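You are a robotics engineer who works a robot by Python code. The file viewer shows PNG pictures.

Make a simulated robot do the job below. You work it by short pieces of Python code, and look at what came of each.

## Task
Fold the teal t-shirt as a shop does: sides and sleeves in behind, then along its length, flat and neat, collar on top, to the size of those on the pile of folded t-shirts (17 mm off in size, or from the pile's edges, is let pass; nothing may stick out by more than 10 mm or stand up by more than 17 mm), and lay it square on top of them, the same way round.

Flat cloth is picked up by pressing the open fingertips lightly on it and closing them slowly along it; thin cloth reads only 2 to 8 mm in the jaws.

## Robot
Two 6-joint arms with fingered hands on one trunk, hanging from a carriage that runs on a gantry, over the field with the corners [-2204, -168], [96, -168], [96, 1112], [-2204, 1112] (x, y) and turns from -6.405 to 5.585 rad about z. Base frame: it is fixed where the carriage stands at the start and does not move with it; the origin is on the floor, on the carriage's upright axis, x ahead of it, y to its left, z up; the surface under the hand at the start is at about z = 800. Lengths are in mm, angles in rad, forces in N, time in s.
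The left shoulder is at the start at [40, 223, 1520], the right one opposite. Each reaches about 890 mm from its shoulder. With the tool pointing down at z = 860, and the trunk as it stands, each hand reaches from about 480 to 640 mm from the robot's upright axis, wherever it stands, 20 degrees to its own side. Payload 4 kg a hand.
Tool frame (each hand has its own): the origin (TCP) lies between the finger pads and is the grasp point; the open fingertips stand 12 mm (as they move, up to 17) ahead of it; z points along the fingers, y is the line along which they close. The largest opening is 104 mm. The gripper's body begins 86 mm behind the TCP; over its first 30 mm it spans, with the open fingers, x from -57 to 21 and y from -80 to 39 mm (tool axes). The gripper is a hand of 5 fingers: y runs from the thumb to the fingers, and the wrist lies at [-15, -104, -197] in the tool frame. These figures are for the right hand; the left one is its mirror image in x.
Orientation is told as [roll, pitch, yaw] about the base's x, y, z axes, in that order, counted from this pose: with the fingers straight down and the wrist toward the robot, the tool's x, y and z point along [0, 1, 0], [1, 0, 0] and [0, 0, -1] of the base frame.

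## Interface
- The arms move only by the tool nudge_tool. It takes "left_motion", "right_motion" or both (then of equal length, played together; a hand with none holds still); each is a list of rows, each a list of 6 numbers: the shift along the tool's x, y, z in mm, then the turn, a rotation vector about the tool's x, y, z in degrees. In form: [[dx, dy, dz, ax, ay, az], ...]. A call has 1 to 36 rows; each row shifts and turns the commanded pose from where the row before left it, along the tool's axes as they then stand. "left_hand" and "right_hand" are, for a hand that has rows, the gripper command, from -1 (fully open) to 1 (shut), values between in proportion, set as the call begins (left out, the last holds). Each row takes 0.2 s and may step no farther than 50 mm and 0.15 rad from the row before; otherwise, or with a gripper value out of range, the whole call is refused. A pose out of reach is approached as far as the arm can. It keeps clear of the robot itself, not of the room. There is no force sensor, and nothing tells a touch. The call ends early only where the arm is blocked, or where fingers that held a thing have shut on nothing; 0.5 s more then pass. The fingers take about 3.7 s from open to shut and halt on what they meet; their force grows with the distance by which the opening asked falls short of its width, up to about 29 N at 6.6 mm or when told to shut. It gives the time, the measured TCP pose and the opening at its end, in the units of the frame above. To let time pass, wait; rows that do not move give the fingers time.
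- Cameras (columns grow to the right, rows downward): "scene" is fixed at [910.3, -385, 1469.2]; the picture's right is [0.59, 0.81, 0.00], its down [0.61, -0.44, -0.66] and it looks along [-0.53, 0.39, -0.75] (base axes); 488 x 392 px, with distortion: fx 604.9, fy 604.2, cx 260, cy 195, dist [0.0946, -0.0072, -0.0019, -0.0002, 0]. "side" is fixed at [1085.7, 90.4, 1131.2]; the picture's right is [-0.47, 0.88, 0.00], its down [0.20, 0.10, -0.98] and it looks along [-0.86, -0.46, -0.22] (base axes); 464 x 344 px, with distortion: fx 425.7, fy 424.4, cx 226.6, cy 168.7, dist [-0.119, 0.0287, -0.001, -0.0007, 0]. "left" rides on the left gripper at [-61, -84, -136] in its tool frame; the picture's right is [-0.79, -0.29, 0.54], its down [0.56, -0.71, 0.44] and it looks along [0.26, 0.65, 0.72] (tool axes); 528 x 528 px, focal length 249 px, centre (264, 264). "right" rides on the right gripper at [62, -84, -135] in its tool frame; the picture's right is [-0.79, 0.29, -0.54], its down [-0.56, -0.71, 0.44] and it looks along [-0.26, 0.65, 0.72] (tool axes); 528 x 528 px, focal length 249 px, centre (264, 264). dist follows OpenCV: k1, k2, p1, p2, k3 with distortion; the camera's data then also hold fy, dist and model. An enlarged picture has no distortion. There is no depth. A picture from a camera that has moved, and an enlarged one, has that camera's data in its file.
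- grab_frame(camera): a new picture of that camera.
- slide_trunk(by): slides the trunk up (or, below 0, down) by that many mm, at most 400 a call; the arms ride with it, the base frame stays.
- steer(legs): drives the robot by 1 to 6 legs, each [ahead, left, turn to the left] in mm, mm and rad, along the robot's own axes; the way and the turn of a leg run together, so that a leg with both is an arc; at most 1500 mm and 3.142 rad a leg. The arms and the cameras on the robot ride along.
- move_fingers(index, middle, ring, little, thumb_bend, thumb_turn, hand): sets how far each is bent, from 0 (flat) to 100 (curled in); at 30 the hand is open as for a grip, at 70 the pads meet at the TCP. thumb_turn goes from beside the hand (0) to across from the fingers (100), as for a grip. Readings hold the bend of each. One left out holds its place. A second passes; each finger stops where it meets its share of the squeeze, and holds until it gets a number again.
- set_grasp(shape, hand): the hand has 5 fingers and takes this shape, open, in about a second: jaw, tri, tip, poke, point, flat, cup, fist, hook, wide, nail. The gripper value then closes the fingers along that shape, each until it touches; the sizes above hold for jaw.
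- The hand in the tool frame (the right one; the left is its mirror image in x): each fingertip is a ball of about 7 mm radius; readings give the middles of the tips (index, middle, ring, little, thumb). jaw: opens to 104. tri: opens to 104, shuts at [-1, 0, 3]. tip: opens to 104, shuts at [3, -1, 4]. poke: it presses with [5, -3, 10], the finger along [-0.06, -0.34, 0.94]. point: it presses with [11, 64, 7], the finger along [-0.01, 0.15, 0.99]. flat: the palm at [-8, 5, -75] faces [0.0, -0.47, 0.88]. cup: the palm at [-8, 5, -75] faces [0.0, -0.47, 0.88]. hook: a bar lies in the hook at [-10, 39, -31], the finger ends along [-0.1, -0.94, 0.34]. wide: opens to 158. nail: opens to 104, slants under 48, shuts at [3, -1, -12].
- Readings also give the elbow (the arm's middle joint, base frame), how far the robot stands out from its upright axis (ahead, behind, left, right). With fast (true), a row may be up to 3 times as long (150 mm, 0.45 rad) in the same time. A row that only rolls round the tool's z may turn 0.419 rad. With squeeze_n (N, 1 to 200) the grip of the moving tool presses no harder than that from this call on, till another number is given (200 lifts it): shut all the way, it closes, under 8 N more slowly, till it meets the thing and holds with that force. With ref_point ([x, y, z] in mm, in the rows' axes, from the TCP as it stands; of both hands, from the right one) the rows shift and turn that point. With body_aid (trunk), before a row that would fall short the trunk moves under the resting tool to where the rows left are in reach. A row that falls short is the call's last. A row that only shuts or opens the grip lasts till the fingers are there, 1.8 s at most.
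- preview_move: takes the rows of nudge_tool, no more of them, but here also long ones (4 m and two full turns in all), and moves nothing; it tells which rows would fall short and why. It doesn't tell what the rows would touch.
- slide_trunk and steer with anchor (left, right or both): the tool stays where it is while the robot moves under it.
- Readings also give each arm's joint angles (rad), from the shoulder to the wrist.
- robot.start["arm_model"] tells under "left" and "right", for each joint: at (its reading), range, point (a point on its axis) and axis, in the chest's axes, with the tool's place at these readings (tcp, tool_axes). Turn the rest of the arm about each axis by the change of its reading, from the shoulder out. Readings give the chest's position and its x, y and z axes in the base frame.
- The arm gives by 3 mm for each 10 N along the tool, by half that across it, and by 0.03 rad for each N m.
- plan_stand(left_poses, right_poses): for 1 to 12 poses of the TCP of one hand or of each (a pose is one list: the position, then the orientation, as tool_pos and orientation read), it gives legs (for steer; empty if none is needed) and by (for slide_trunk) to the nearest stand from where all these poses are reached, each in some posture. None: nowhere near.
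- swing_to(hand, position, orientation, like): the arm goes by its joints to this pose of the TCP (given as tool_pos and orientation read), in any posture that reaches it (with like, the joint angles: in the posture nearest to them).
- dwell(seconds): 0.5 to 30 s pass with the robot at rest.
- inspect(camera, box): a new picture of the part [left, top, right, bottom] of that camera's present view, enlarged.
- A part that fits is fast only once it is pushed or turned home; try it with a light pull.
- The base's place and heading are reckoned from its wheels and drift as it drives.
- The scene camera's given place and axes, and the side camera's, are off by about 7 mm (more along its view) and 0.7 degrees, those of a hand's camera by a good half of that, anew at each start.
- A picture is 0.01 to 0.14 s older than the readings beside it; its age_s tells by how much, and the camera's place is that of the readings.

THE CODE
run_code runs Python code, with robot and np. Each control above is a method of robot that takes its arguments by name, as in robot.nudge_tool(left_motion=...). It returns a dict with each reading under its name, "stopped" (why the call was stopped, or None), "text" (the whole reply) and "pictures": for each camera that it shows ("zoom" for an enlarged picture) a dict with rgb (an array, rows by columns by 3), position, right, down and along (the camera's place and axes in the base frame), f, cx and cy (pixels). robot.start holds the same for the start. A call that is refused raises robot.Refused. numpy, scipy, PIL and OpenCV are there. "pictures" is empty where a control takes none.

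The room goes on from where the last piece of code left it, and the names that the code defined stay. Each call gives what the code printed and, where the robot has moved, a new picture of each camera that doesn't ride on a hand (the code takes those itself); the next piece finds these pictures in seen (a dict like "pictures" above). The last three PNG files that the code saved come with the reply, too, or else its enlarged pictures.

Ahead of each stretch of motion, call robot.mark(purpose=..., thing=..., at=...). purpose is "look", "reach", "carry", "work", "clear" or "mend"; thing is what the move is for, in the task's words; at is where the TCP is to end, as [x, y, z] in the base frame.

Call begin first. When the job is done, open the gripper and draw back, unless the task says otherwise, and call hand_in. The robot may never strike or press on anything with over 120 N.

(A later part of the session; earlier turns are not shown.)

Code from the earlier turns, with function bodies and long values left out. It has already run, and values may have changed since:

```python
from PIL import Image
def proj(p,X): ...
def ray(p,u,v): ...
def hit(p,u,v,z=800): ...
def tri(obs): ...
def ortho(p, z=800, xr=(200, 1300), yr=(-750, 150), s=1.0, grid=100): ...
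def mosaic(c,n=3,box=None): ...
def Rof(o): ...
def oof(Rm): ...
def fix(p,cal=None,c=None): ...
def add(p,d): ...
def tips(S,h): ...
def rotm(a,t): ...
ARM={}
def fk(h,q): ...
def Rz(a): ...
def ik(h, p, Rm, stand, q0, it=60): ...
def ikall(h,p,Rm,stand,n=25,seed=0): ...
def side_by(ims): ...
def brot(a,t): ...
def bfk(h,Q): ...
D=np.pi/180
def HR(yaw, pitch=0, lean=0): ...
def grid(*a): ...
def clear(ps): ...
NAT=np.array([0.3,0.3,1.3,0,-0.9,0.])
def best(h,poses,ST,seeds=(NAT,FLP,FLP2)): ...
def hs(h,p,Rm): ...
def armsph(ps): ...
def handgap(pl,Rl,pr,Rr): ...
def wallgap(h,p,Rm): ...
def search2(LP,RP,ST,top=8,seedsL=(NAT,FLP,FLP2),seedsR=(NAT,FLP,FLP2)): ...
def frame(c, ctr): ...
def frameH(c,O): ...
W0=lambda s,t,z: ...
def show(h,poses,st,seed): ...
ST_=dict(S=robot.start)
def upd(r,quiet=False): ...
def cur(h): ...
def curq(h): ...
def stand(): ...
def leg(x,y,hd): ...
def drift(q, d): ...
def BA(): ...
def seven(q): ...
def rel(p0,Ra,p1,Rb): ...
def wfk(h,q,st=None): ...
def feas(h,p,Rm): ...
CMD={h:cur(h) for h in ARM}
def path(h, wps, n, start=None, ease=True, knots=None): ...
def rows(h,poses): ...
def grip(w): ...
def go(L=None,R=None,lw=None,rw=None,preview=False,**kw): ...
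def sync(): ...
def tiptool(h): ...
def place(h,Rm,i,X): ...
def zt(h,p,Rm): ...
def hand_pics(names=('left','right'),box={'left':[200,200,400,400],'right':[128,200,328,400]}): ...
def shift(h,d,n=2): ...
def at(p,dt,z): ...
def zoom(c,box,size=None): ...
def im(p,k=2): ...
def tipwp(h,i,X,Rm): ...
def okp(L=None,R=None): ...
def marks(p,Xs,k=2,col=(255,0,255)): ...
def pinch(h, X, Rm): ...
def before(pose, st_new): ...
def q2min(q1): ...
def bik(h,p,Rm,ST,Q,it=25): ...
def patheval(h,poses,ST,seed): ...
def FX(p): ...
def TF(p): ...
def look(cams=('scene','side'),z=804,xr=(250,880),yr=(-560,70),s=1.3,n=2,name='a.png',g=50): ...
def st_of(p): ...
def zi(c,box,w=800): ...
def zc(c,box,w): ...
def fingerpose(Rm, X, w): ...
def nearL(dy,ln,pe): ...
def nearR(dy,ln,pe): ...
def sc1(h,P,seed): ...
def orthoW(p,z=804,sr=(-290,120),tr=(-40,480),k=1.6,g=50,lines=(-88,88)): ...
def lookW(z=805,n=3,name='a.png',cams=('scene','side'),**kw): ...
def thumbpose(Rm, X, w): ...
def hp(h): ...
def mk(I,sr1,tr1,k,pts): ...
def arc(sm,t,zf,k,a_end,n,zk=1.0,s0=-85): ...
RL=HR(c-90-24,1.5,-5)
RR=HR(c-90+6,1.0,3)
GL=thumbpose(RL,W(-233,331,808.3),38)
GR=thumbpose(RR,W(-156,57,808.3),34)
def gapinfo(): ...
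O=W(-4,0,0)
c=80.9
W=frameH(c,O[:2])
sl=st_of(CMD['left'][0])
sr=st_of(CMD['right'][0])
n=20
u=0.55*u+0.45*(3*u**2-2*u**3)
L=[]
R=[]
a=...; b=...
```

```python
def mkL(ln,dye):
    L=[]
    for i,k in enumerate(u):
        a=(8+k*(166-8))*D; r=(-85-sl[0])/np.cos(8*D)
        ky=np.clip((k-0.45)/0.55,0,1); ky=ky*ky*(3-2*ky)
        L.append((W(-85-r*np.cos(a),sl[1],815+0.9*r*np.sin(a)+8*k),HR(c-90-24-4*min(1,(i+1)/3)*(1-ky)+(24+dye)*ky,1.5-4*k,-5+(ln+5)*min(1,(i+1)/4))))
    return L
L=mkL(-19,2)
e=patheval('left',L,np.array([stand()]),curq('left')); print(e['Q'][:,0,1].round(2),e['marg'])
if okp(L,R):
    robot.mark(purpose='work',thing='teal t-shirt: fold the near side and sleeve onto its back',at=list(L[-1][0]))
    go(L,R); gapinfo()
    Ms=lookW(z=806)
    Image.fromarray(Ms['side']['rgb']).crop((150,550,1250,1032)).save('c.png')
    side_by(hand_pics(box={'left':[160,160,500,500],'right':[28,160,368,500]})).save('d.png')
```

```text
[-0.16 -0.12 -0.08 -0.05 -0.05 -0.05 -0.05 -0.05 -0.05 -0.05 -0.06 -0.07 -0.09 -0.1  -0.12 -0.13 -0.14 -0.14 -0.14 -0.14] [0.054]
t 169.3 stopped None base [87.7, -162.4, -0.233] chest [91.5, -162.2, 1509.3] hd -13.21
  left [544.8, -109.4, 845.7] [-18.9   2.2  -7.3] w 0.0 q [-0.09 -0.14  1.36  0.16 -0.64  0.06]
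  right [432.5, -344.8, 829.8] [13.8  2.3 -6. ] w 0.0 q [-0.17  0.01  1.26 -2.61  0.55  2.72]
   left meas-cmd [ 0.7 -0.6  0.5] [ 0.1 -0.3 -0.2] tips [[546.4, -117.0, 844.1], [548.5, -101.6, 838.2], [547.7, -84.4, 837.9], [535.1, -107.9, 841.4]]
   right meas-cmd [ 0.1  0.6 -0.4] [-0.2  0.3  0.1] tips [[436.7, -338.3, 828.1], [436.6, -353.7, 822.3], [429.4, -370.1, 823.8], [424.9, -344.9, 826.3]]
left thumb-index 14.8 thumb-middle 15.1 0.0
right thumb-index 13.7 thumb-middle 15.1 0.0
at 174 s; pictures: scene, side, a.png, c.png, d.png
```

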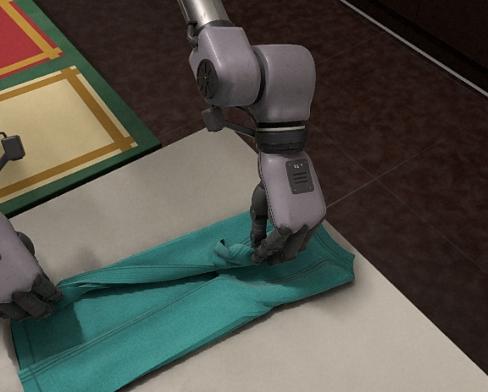

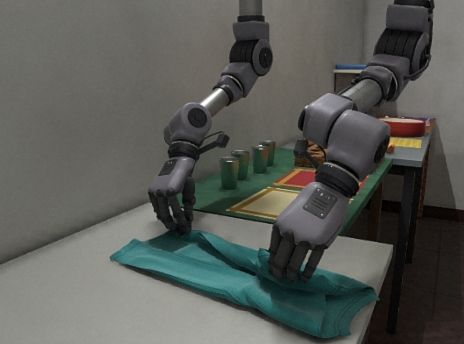

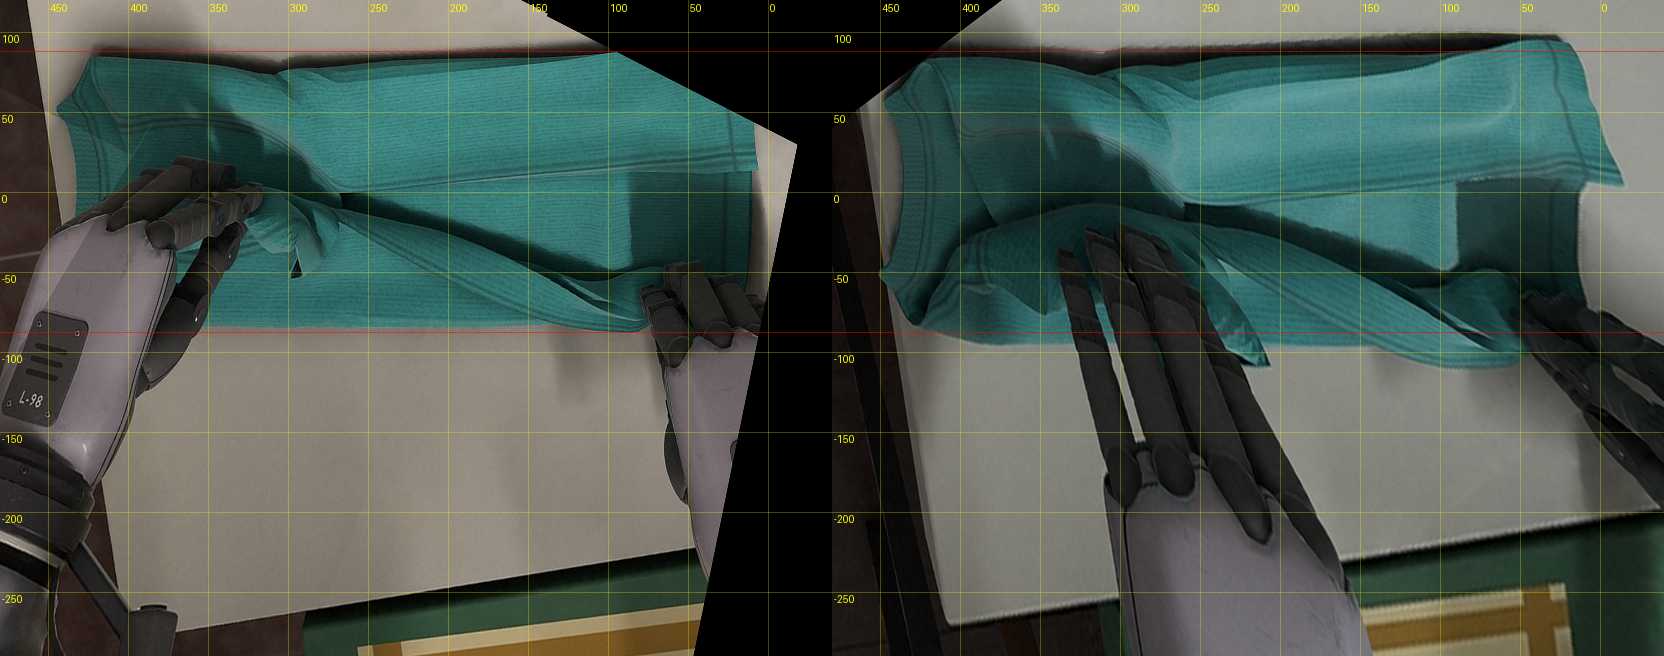

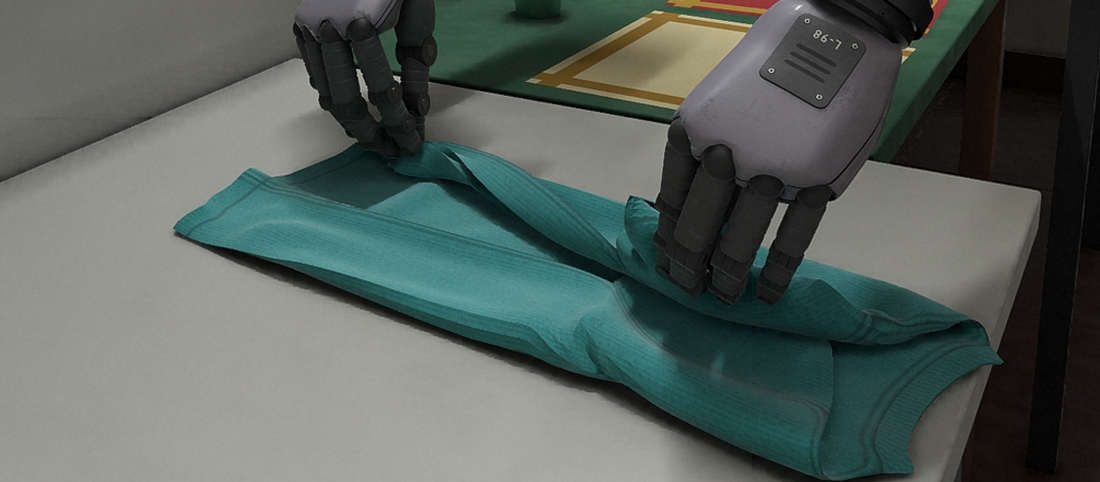

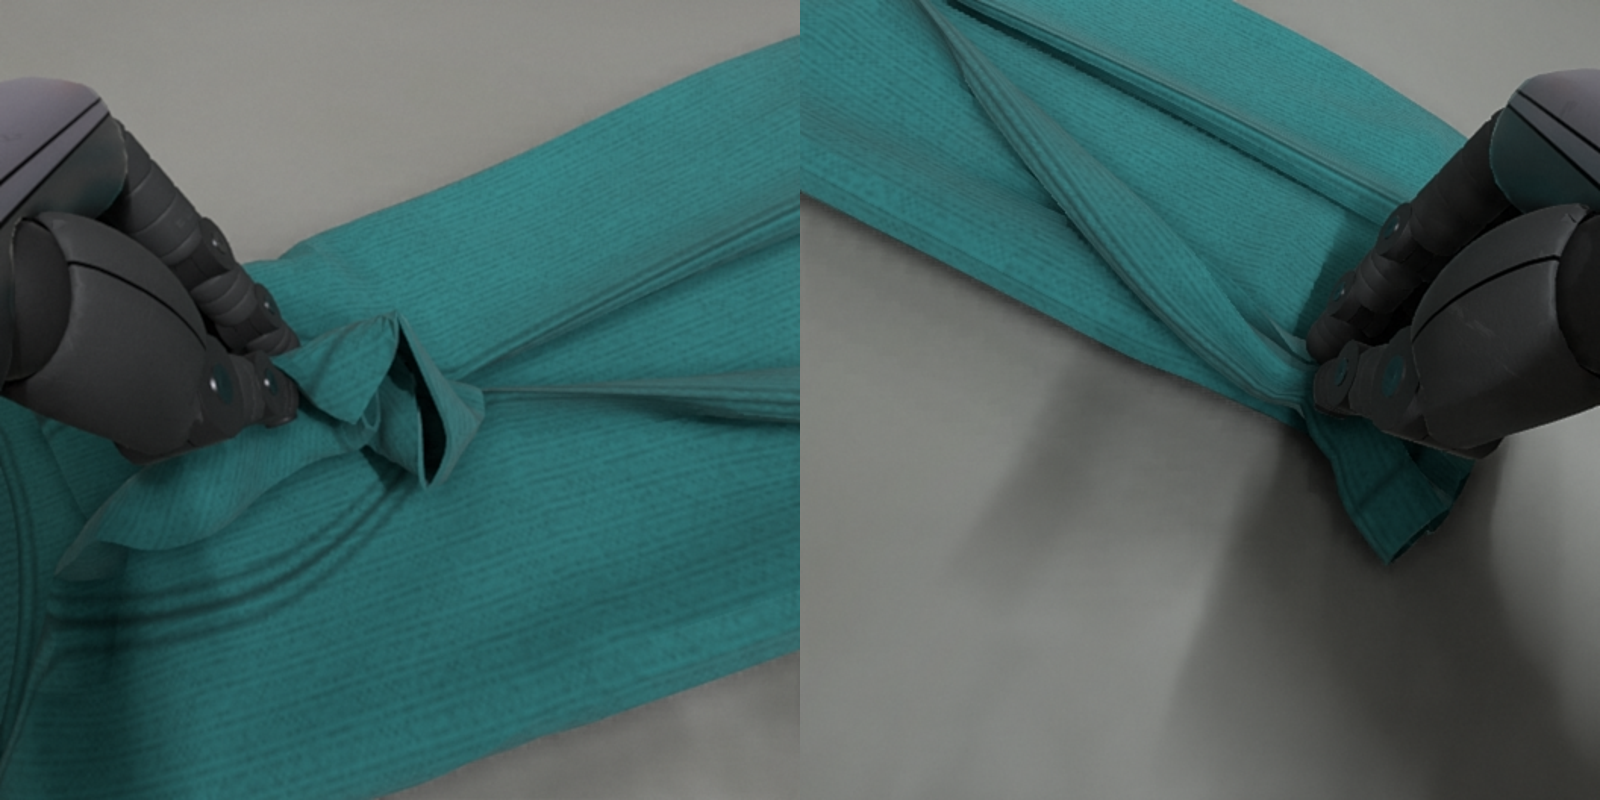

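```python
RL=HR(c-90,0,-18); RR=HR(c-90+3,0,12)
L=path('left',[(W(13,314,830),RL)],4); R=path('right',[(W(-58,62,824),RR)],4)
es=W(1,0,0)-W(0,0,0)
L2=[];R2=[]
for i in range(1,18):
    sh=min(2.6*i,30); up=0.7*i if i<=10 else 7+(i-10)**1.5*1.6
    pt=min(i,10)*0.5
    L2.append((L[-1][0]+sh*es+[0,0,up],HR(c-90-0.6*i,pt,-18-0.1*i))); R2.append((R[-1][0]+sh*es+[0,0,up],HR(c-90+3,pt,12)))
if okp(L+L2,R+R2):
    go(L,R)
    robot.mark(purpose='clear',thing='teal t-shirt: let go of the near side',at=list(L2[-1][0]))
    go(L2,R2,lw=104,rw=104)
    Ms=lookW(z=808)
    Image.fromarray(Ms['side']['rgb']).crop((150,550,1250,1032)).save('c.png')
    side_by(hand_pics(box={'left':[160,188,500,528],'right':[28,188,368,528]})).save('d.png')
```

```text
t 179.1 stopped None base [87.7, -162.4, -0.233] chest [91.4, -162.1, 1509.3] hd -13.21
  left [543.1, -108.9, 830.4] [-18.    0.   -9.2] w 0.0 q [-0.08 -0.13  1.3   0.21 -0.56 -0.02]
  right [433.0, -345.5, 823.7] [12.   0.3 -6.1] w 0.0 q [-0.18 -0.    1.23 -2.6   0.48  2.68]
   left meas-cmd [-0.2 -0.2  0.4] [ 0.  -0.  -0.1] tips [[544.5, -116.6, 828.8], [547.4, -101.1, 823.2], [547.1, -84.0, 823.0], [534.1, -107.3, 826.2]]
   right meas-cmd [-0.3  0.8 -0.3] [0.1 0.3 0. ] tips [[437.3, -339.1, 821.9], [437.3, -354.5, 815.8], [430.1, -371.0, 818.4], [425.5, -345.7, 819.9]]
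t 183.0 stopped None base [87.7, -162.4, -0.233] chest [91.4, -162.1, 1509.2] hd -13.21
  left [572.2, -113.3, 866.6] [-19.4  -5.3 -19.3] w 102.4 q [-0.04 -0.06  1.39  0.48 -0.68 -0.3 ]
  right [462.2, -350.6, 860.3] [12.  -4.7 -6.1] w 97.6 q [-0.18 -0.    1.32 -2.59  0.49  2.68]
   left meas-cmd [-0.7  0.2 -0. ] [ 0.2 -0.3  0. ] tips [[619.8, -140.8, 871.0], [630.4, -125.1, 865.9], [638.9, -105.0, 860.7], [516.1, -93.1, 859.3]]
   right meas-cmd [-0.7  0.5 -0.3] [0.  0.3 0. ] tips [[521.1, -345.5, 864.9], [519.9, -365.6, 859.3], [517.3, -387.1, 859.2], [404.4, -344.2, 852.8]]
at 188 s; pictures: scene, side, a.png, c.png, d.png
```

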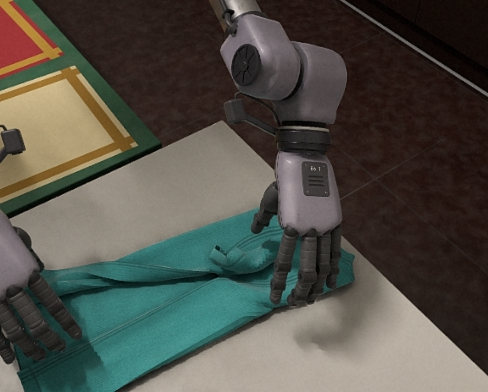

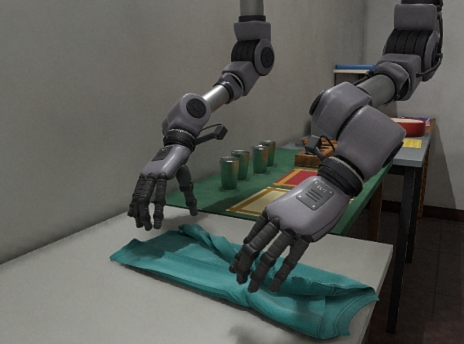

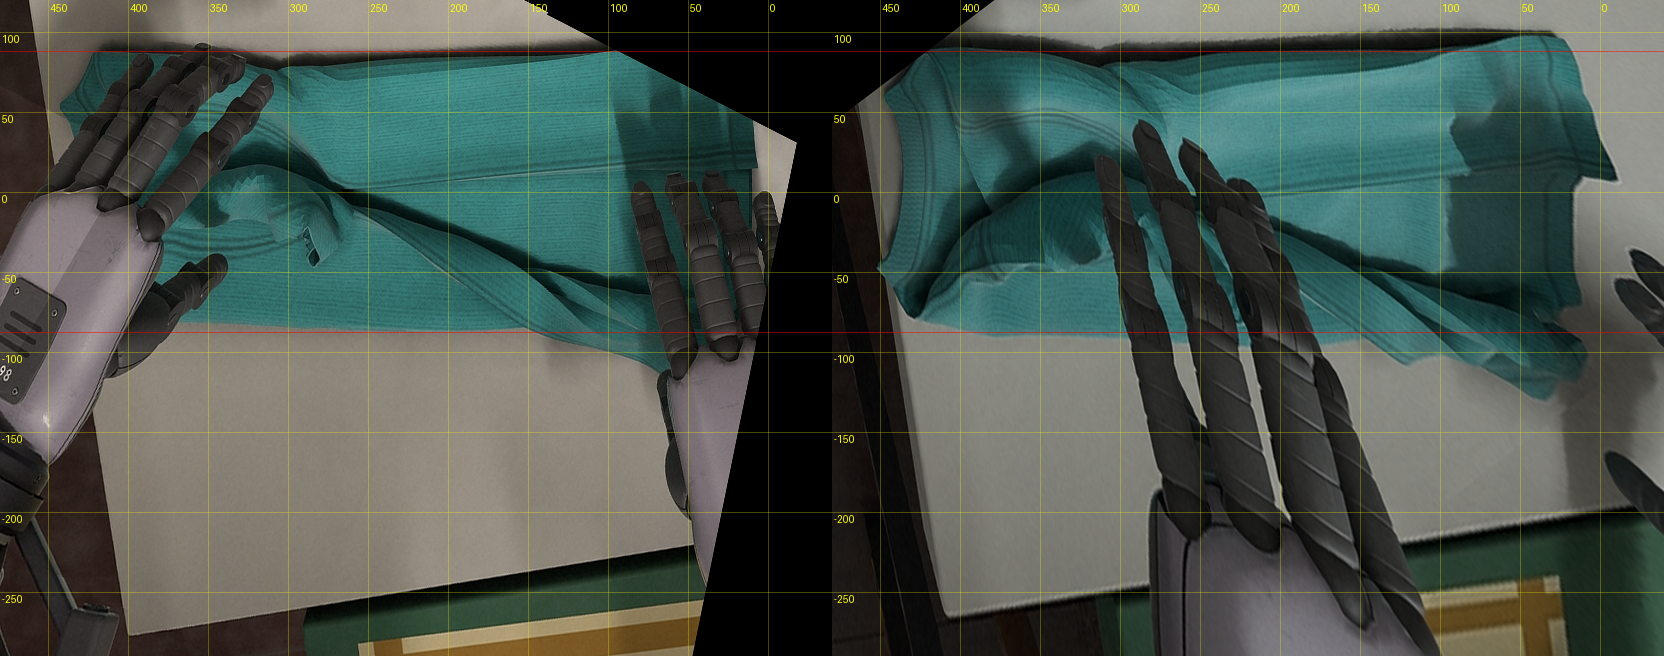

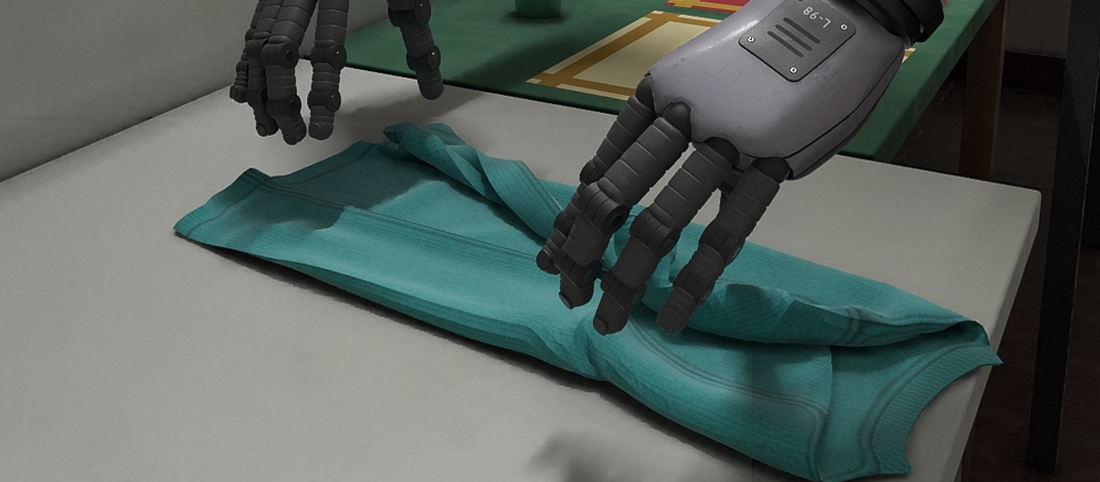

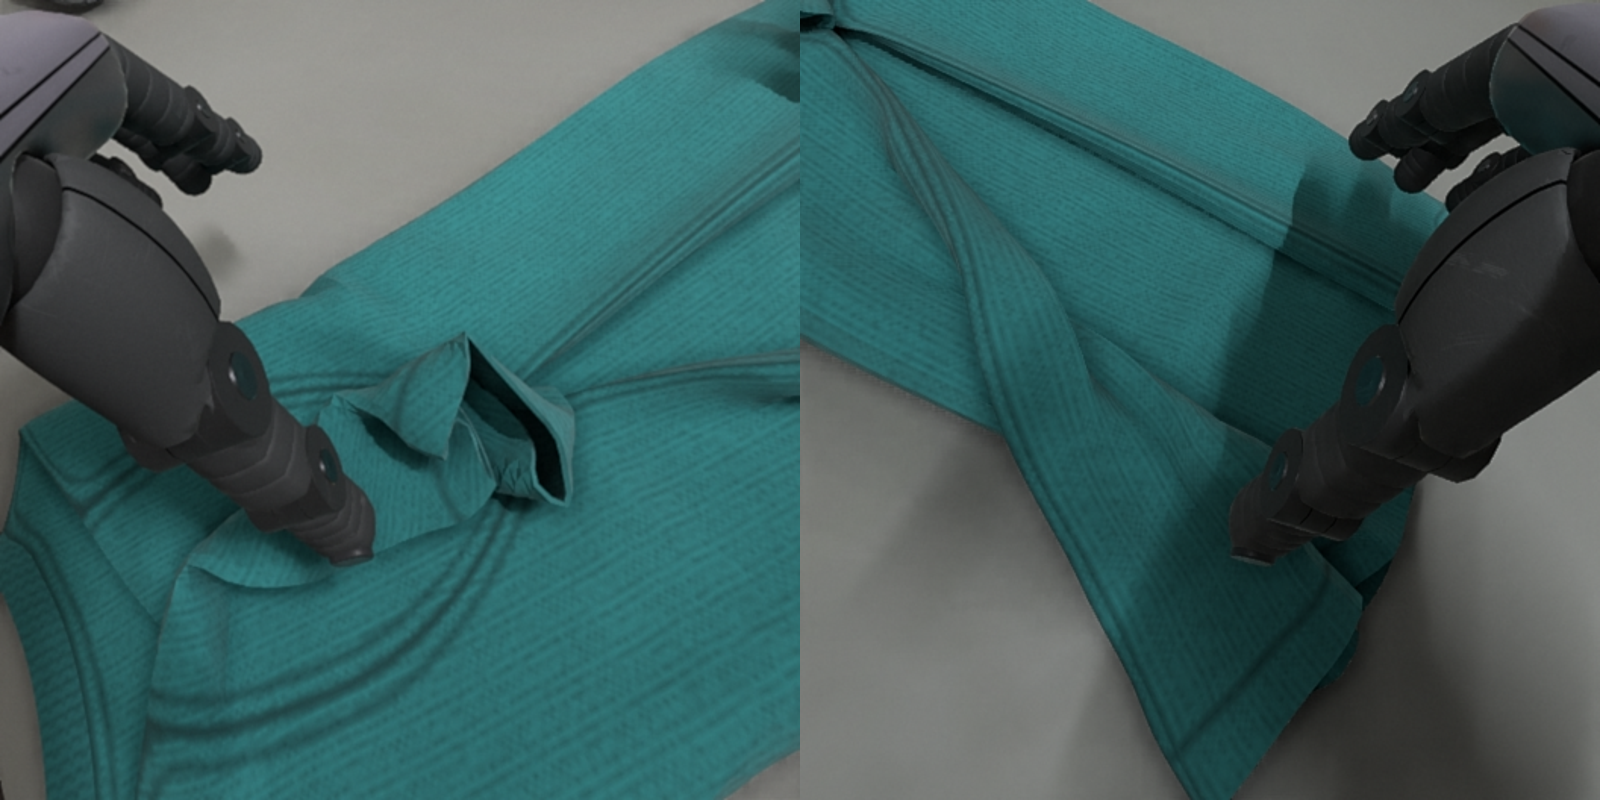

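```python
SA=zc('scene',[195,215,285,295],900); LA=zc('left',[230,310,430,480],940)
side_by([Image.fromarray(SA['rgb']),Image.fromarray(LA['rgb'])]).save('a.png')
SB=zc('side',[160,205,250,265],900); RB=zc('right',[60,280,320,528],800)
side_by([Image.fromarray(SB['rgb']),Image.fromarray(RB['rgb'])]).save('b.png')
SC=zc('scene',[0,240,160,320],900); SD=zc('side',[230,240,390,320],900)
side_by([Image.fromarray(SC['rgb']),Image.fromarray(SD['rgb'])]).save('c.png')
```

```text
at 192 s; pictures: a.png, b.png, c.png
```

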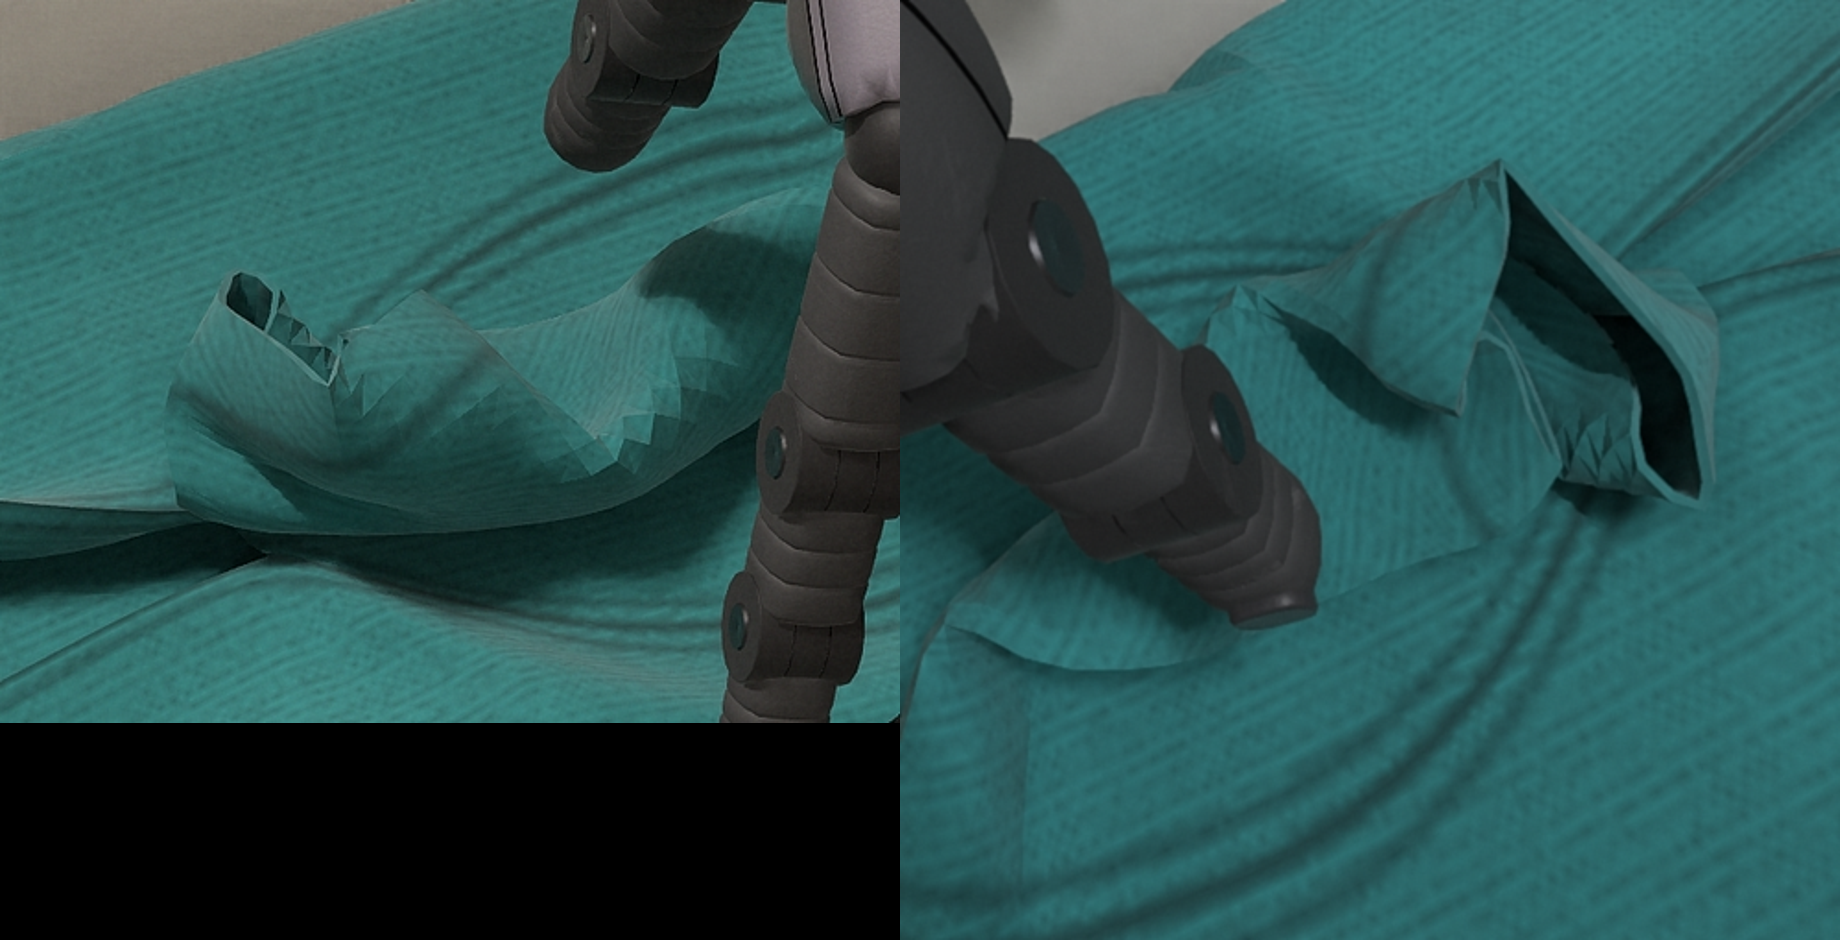

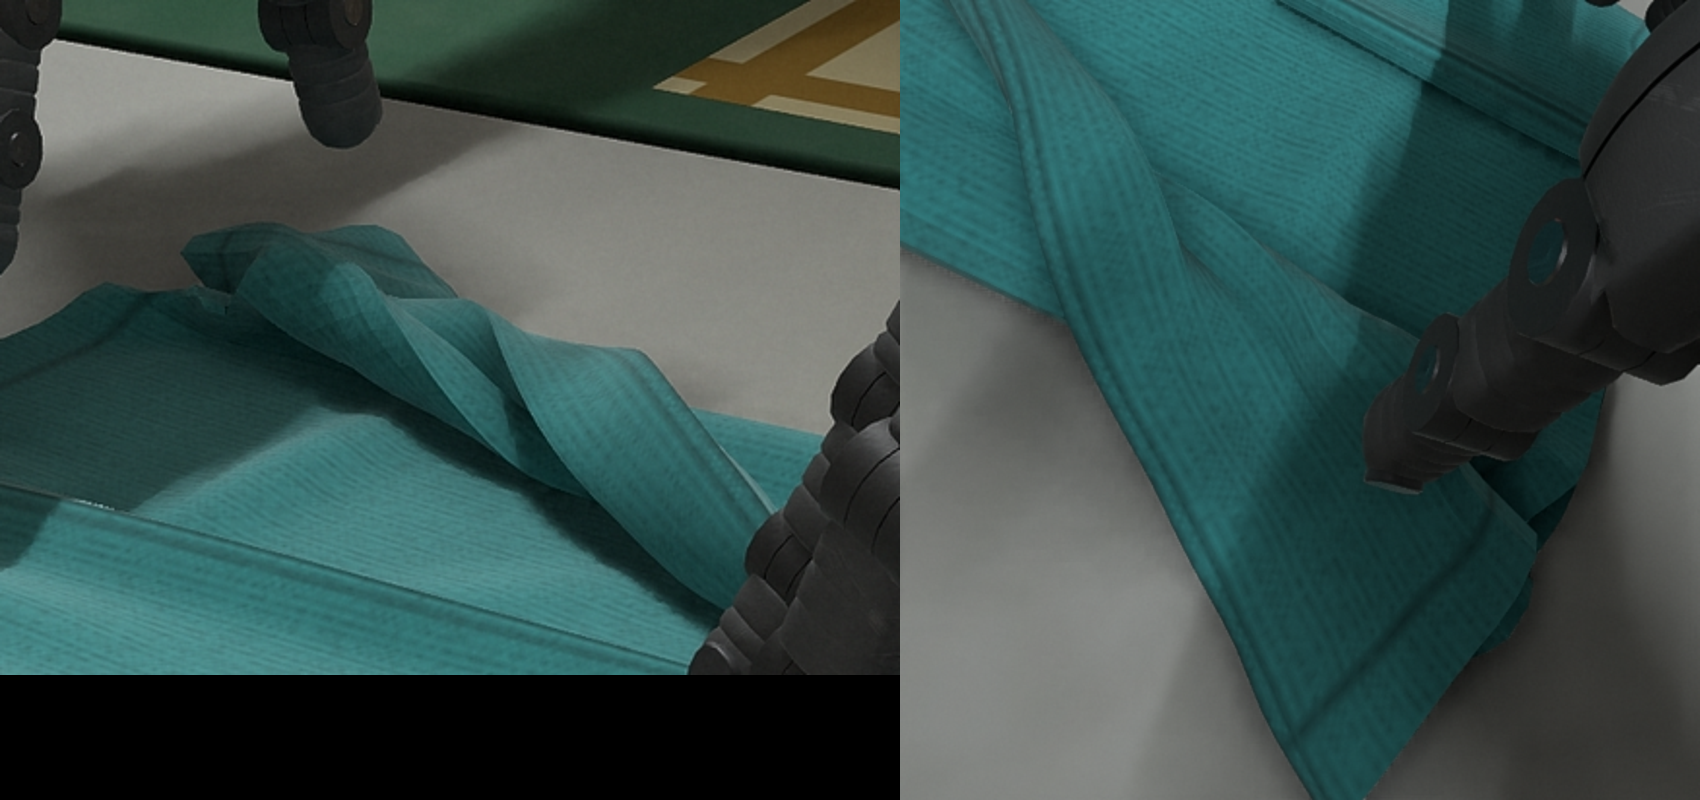

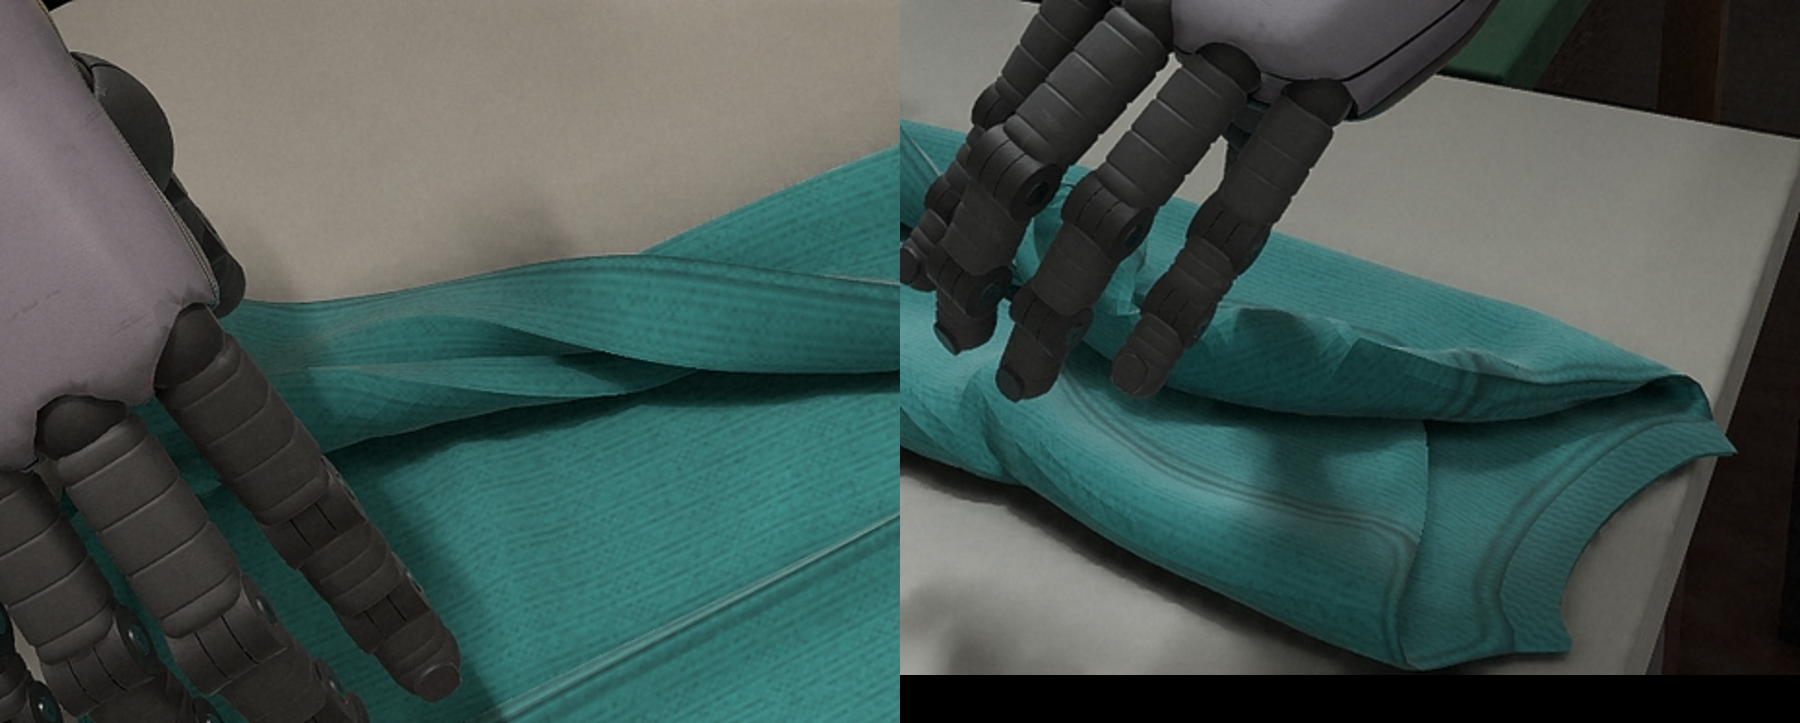

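```python
for n,a,b in [('low cuff corner',(240,272),(798,500)),('cuff peak',(330,385),(600,160)),('pleat tip',(416,291),(559,414)),('crease',(618,462),(338,286)),('top edge start',(800,188),(48,622)),('tip?',(345,338),(662,470)),('armpit',(190,512),(803,288))]:
    X,r=tri([(SA,*a),(LA,*b)]); print(n,st_of(X),r)
for n,b in [('top edge mid',(200,670)),('top edge 2',(430,598)),('top edge 3',(590,545)),('tip',(662,470))]:
    print(n,[st_of(hit(LA,*b,z)).tolist() for z in (816,822,828)])
print('hem tail edge from right cam')
for b in [(115,110),(170,310),(230,430),(290,545),(345,660),(395,755),(420,798),(590,505),(635,540)]:
    print(b,[st_of(hit(RB,*b,z)).tolist() for z in (805,815,825)])
print('scene')
for a in [(245,300),(400,290),(500,266),(620,254),(760,268),(899,285)]:
    print(a,[st_of(hit(SC,*a,z)).tolist() for z in (805,815,825)])
print('side')
for a in [(182,250),(275,222),(375,225),(405,238),(455,296),(490,312),(640,350)]:
    print(a,[st_of(hit(SB,*a,z)).tolist() for z in (805,815,825)])
```

```text
low cuff corner [-31.5 276.6 831.2] [2.5 2.5]
cuff peak [  8.4 273.3 854. ] [2.4 2.4]
pleat tip [-10.9 295.9 838.8] [2.1 2.1]
crease [ 23.4 310.9 829.4] [2.2 2.2]
top edge start [ -0.5 360.5 840.3] [4.9 4.9]
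tip? [-19.2 287.  823.2] [2.9 2.9]
armpit [ -7.5 253.8 817.2] [5.5 5.5]
top edge mid [[-7.9, 353.7, 816.0], [-9.3, 352.7, 822.0], [-10.8, 351.8, 828.0]]
top edge 2 [[-16.3, 320.5, 816.0], [-17.5, 320.5, 822.0], [-18.7, 320.6, 828.0]]
top edge 3 [[-21.7, 297.6, 816.0], [-22.8, 298.4, 822.0], [-23.8, 299.1, 828.0]]
tip [[-19.2, 283.0, 816.0], [-20.3, 284.2, 822.0], [-21.4, 285.4, 828.0]]
hem tail edge from right cam
(115, 110) [[-51.3, 166.8, 805.0], [-55.1, 162.6, 815.0], [-58.9, 158.5, 825.0]]
(170, 310) [[-82.7, 127.3, 805.0], [-84.9, 125.3, 815.0], [-87.0, 123.2, 825.0]]
(230, 430) [[-96.6, 103.0, 805.0], [-98.0, 102.2, 815.0], [-99.4, 101.3, 825.0]]
(290, 545) [[-108.4, 81.4, 805.0], [-109.3, 81.7, 815.0], [-110.1, 82.0, 825.0]]
(345, 660) [[-119.6, 62.5, 805.0], [-119.8, 63.8, 815.0], [-120.1, 65.1, 825.0]]
(395, 755) [[-127.8, 47.4, 805.0], [-127.6, 49.5, 815.0], [-127.5, 51.5, 825.0]]
(420, 798) [[-131.2, 40.5, 805.0], [-130.9, 42.9, 815.0], [-130.5, 45.3, 825.0]]
(590, 505) [[-79.7, 26.5, 805.0], [-82.0, 29.6, 815.0], [-84.3, 32.8, 825.0]]
(635, 540) [[-81.8, 14.2, 805.0], [-84.0, 18.0, 815.0], [-86.2, 21.7, 825.0]]
scene
(245, 300) [[-115.3, 68.0, 805.0], [-107.2, 68.6, 815.0], [-99.1, 69.1, 825.0]]
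(400, 290) [[-101.8, 100.6, 805.0], [-93.9, 100.7, 815.0], [-86.0, 100.7, 825.0]]
(500, 266) [[-97.9, 123.2, 805.0], [-90.1, 122.9, 815.0], [-82.2, 122.6, 825.0]]
(620, 254) [[-88.5, 149.1, 805.0], [-80.8, 148.4, 815.0], [-73.1, 147.8, 825.0]]
(760, 268) [[-69.8, 176.8, 805.0], [-62.4, 175.8, 815.0], [-55.0, 174.7, 825.0]]
(899, 285) [[-50.6, 203.9, 805.0], [-43.5, 202.4, 815.0], [-36.4, 200.9, 825.0]]
side
(182, 250) [[-99.4, 5.8, 805.0], [-80.3, 24.0, 815.0], [-61.2, 42.2, 825.0]]
(275, 222) [[-124.2, 10.2, 805.0], [-104.3, 28.3, 815.0], [-84.4, 46.3, 825.0]]
(375, 225) [[-136.0, 28.7, 805.0], [-115.8, 46.2, 815.0], [-95.5, 63.7, 825.0]]
(405, 238) [[-133.9, 39.0, 805.0], [-113.7, 56.2, 815.0], [-93.5, 73.4, 825.0]]
(455, 296) [[-114.4, 69.1, 805.0], [-94.8, 85.4, 815.0], [-75.2, 101.6, 825.0]]
(490, 312) [[-111.9, 80.5, 805.0], [-92.4, 96.4, 815.0], [-72.8, 112.3, 825.0]]
(640, 350) [[-114.3, 117.4, 805.0], [-94.7, 132.2, 815.0], [-75.1, 146.9, 825.0]]
at 192 s; pictures: none, as the robot has not moved
```

```python
ST=np.array([stand()]); qL,qR=curq('left'),curq('right')
for dy in (-15,-25,-35):
    print('L',dy,{(pt,ln):patheval('left',[tipwp('left',4,W(*p),HR(c-90+dy,pt,ln)) for p in [(-28,358,821),(15,341,821),(70,322,822)]],ST,qL)['score'].round(1).item() for pt in (15,25) for ln in (-8,-15,-22)})
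for dy in (-25,-10,5,20):
    print('R',dy,{(pt,ln):patheval('right',[tipwp('right',4,W(*p),HR(c-90+dy,pt,ln)) for p in [(-60,190,815),(-55,100,817),(-40,10,817)]],ST,qR)['score'].round(1).item() for pt in (18,28) for ln in (-8,0,8,16)})
a=tipwp('left',4,W(-28,358,821),HR(c-90-25,20,-15)); a2=tipwp('left',4,W(70,322,822),HR(c-90-25,20,-15))
for dy,ln in ((-10,0),(5,0),(5,8)):
    b=tipwp('right',4,W(-60,190,815),HR(c-90+dy,20,ln)); print(dy,ln,handgap(*a,*b),handgap(*a2,*b))
```

```text
L -15 {(15, -8): 1.0, (15, -15): 1.3, (15, -22): 1.2, (25, -8): 0.9, (25, -15): 0.9, (25, -22): 0.9}
L -25 {(15, -8): 1.5, (15, -15): 1.4, (15, -22): 1.0, (25, -8): 1.1, (25, -15): 1.1, (25, -22): 0.8}
L -35 {(15, -8): 1.5, (15, -15): 1.2, (15, -22): -1.0, (25, -8): 1.3, (25, -15): 1.0, (25, -22): -1.0}
R -25 {(18, -8): -1.0, (18, 0): -1.0, (18, 8): -1.0, (18, 16): -1.3, (28, -8): -1.0, (28, 0): -1.0, (28, 8): -1.7, (28, 16): -1.0}
R -10 {(18, -8): -1.0, (18, 0): -1.0, (18, 8): -1.0, (18, 16): -1.0, (28, -8): -2.0, (28, 0): -1.6, (28, 8): -1.0, (28, 16): -1.0}
R 5 {(18, -8): -1.7, (18, 0): -1.0, (18, 8): -1.0, (18, 16): -1.9, (28, -8): -1.0, (28, 0): -1.0, (28, 8): -1.0, (28, 16): -2.0}
R 20 {(18, -8): -1.0, (18, 0): -1.0, (18, 8): -1.5, (18, 16): -0.8, (28, -8): -1.0, (28, 0): -1.0, (28, 8): -1.7, (28, 16): -1.0}
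-10 0 56.276862355480645 83.0636196467265
5 0 76.84862461100305 98.26632395937611
5 8 95.62490917707254 107.24042294251657
at 192 s; pictures: none, as the robot has not moved
```

```python
for t in (170,140,110,60,15):
  print('t',t)
  for dy in (0,15,30,45):
    print('   R',dy,{(pt,ln):best('right',[tipwp('right',4,W(-70,t,817),HR(c-90+dy,pt,ln))],ST,(qR,NAT))[0].round(1).item() for pt in (8,18) for ln in (0,10,20,30)})
show('right',[tipwp('right',4,W(-70,t,817),HR(c-90+15,12,20)) for t in (60,110,140,170)],stand(),qR)
```

```text
t 170
   R 0 {(8, 0): -1.0, (8, 10): -1.0, (8, 20): -0.5, (8, 30): -0.2, (18, 0): -1.0, (18, 10): -1.0, (18, 20): -1.5, (18, 30): -0.7}
   R 15 {(8, 0): -1.0, (8, 10): -0.4, (8, 20): -0.0, (8, 30): 0.3, (18, 0): -1.0, (18, 10): -1.2, (18, 20): -0.5, (18, 30): 0.1}
   R 30 {(8, 0): -0.6, (8, 10): -0.2, (8, 20): 0.2, (8, 30): 0.6, (18, 0): -1.0, (18, 10): -0.4, (18, 20): 0.1, (18, 30): 0.5}
   R 45 {(8, 0): -0.4, (8, 10): 0.0, (8, 20): 0.4, (8, 30): 0.8, (18, 0): -0.4, (18, 10): 0.1, (18, 20): 0.5, (18, 30): 0.8}
t 140
   R 0 {(8, 0): -1.0, (8, 10): 0.1, (8, 20): 0.1, (8, 30): 0.4, (18, 0): -0.6, (18, 10): -1.0, (18, 20): -0.8, (18, 30): -0.1}
   R 15 {(8, 0): -0.2, (8, 10): 0.2, (8, 20): 0.5, (8, 30): 0.8, (18, 0): -1.0, (18, 10): -0.6, (18, 20): 0.1, (18, 30): 0.6}
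   R 30 {(8, 0): -0.1, (8, 10): 0.3, (8, 20): 0.7, (8, 30): 1.1, (18, 0): -0.5, (18, 10): 0.2, (18, 20): 0.7, (18, 30): 1.0}
   R 45 {(8, 0): 0.1, (8, 10): 0.5, (8, 20): 0.8, (8, 30): 1.0, (18, 0): 0.1, (18, 10): 0.6, (18, 20): 1.0, (18, 30): 0.9}
t 110
   R 0 {(8, 0): -1.0, (8, 10): 0.6, (8, 20): 0.6, (8, 30): 0.9, (18, 0): 0.0, (18, 10): -1.0, (18, 20): -0.2, (18, 30): 0.5}
   R 15 {(8, 0): 0.3, (8, 10): 0.7, (8, 20): 1.0, (8, 30): 1.3, (18, 0): -1.0, (18, 10): 0.0, (18, 20): 0.7, (18, 30): 1.2}
   R 30 {(8, 0): 0.4, (8, 10): 0.9, (8, 20): 1.2, (8, 30): 1.5, (18, 0): 0.1, (18, 10): 0.7, (18, 20): 1.2, (18, 30): 1.5}
   R 45 {(8, 0): 0.6, (8, 10): 1.0, (8, 20): 1.3, (8, 30): 1.1, (18, 0): 0.6, (18, 10): 1.1, (18, 20): 1.5, (18, 30): 1.2}
t 60
   R 0 {(8, 0): -1.0, (8, 10): 0.6, (8, 20): 0.8, (8, 30): 1.2, (18, 0): -1.0, (18, 10): -0.0, (18, 20): 0.8, (18, 30): 1.4}
   R 15 {(8, 0): 0.8, (8, 10): 1.0, (8, 20): 1.4, (8, 30): 1.5, (18, 0): 0.2, (18, 10): 1.0, (18, 20): 1.5, (18, 30): 1.4}
   R 30 {(8, 0): 1.2, (8, 10): 1.5, (8, 20): 1.8, (8, 30): 1.1, (18, 0): 1.0, (18, 10): 1.6, (18, 20): 1.7, (18, 30): 0.8}
   R 45 {(8, 0): 1.5, (8, 10): 1.9, (8, 20): 1.8, (8, 30): 1.1, (18, 0): 1.6, (18, 10): 2.0, (18, 20): 1.3, (18, 30): 0.6}
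t 15
   R 0 {(8, 0): -0.5, (8, 10): 0.6, (8, 20): 1.1, (8, 30): 0.6, (18, 0): -1.0, (18, 10): 0.7, (18, 20): 1.2, (18, 30): 0.8}
   R 15 {(8, 0): 0.8, (8, 10): 1.1, (8, 20): 1.0, (8, 30): 0.0, (18, 0): 0.7, (18, 10): 1.2, (18, 20): 0.9, (18, 30): -0.1}
   R 30 {(8, 0): 1.3, (8, 10): 1.6, (8, 20): 0.6, (8, 30): -0.4, (18, 0): 1.3, (18, 10): 1.2, (18, 20): 0.2, (18, 30): -0.7}
   R 45 {(8, 0): 1.8, (8, 10): 1.2, (8, 20): 0.4, (8, 30): -0.4, (18, 0): 1.5, (18, 10): 0.6, (18, 20): -0.2, (18, 30): -0.9}
  r [ 478. -341.  832.] q [-0.04 -0.01  0.9  -1.7   0.52  1.68] err 0.0 marg 0.36 sv 41 cl 73
  r [ 486. -292.  832.] q [-0.04 -0.1   0.89 -1.76  0.47  1.67] err 0.0 marg 0.18 sv 36 cl 83
  r [ 490. -262.  832.] q [-0.04 -0.16  0.87 -1.78  0.43  1.65] err 0.0 marg 0.07 sv 33 cl 83
  r [ 495. -233.  832.] q [-0.03 -0.21  0.83 -1.78  0.38  1.61] err 0.0 marg -0.04 sv 30 cl 83
at 192 s; pictures: none, as the robot has not moved
```

```python
RL=HR(c-90-25,20,-12); RR=HR(c-90+25,11,13)
TL=lambda s,t,z,Rm=None: tipwp('left',4,W(s,t,z),RL if Rm is None else Rm)
TR=lambda s,t,z,Rm=None: tipwp('right',4,W(s,t,z),RR if Rm is None else Rm)
L=path('left',[TL(-34,356,848),TL(-33,359,822)],8)
R=path('right',[TR(-108,120,852),TR(-112,135,822)],8)
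L2=path('left',[TL(-10,350,821),TL(16,340,822)],7,start=L[-1])
print(min(handgap(*a,*b) for a,b in zip(L,R)))
if okp(L+L2,R+[R[-1]]*7):
    robot.mark(purpose='mend',thing='teal t-shirt: turn the folded-back sleeve end over',at=list(L2[-1][0]))
    go(L+L2,R+[R[-1]]*7)
    Ms=lookW(z=808)
    Image.fromarray(Ms['scene']['rgb']).crop((0,550,1150,1176)).save('c.png')
    side_by(hand_pics(box={'left':[188,188,528,528],'right':[0,188,340,528]})).save('d.png')
```

```text
139.68414371901184
t 197.1 stopped None base [87.7, -162.4, -0.233] chest [91.4, -162.1, 1509.2] hd -13.21
  left [595.3, -115.7, 844.9] [-11.9 -20.  -34.6] w 102.4 q [ 0.04  0.04  1.21  1.08 -0.57 -1.07]
  right [445.8, -249.7, 835.8] [ 13.  -10.6  16.1] w 97.6 q [-0.16 -0.15  1.06 -2.07  0.51  1.75]
   left meas-cmd [-0.8 -0.2  0.8] [ 0.1 -0.  -0.5] tips [[632.1, -153.2, 861.7], [647.0, -140.6, 860.2], [661.0, -123.2, 858.3], [549.8, -83.4, 822.8]]
   right meas-cmd [-0.6  0.7 -0. ] [-0.1  0.4  0.2] tips [[497.6, -223.0, 846.5], [504.7, -241.7, 840.7], [510.5, -262.6, 840.2], [390.8, -265.2, 822.4]]
at 202 s; pictures: scene, side, a.png, c.png, d.png
```

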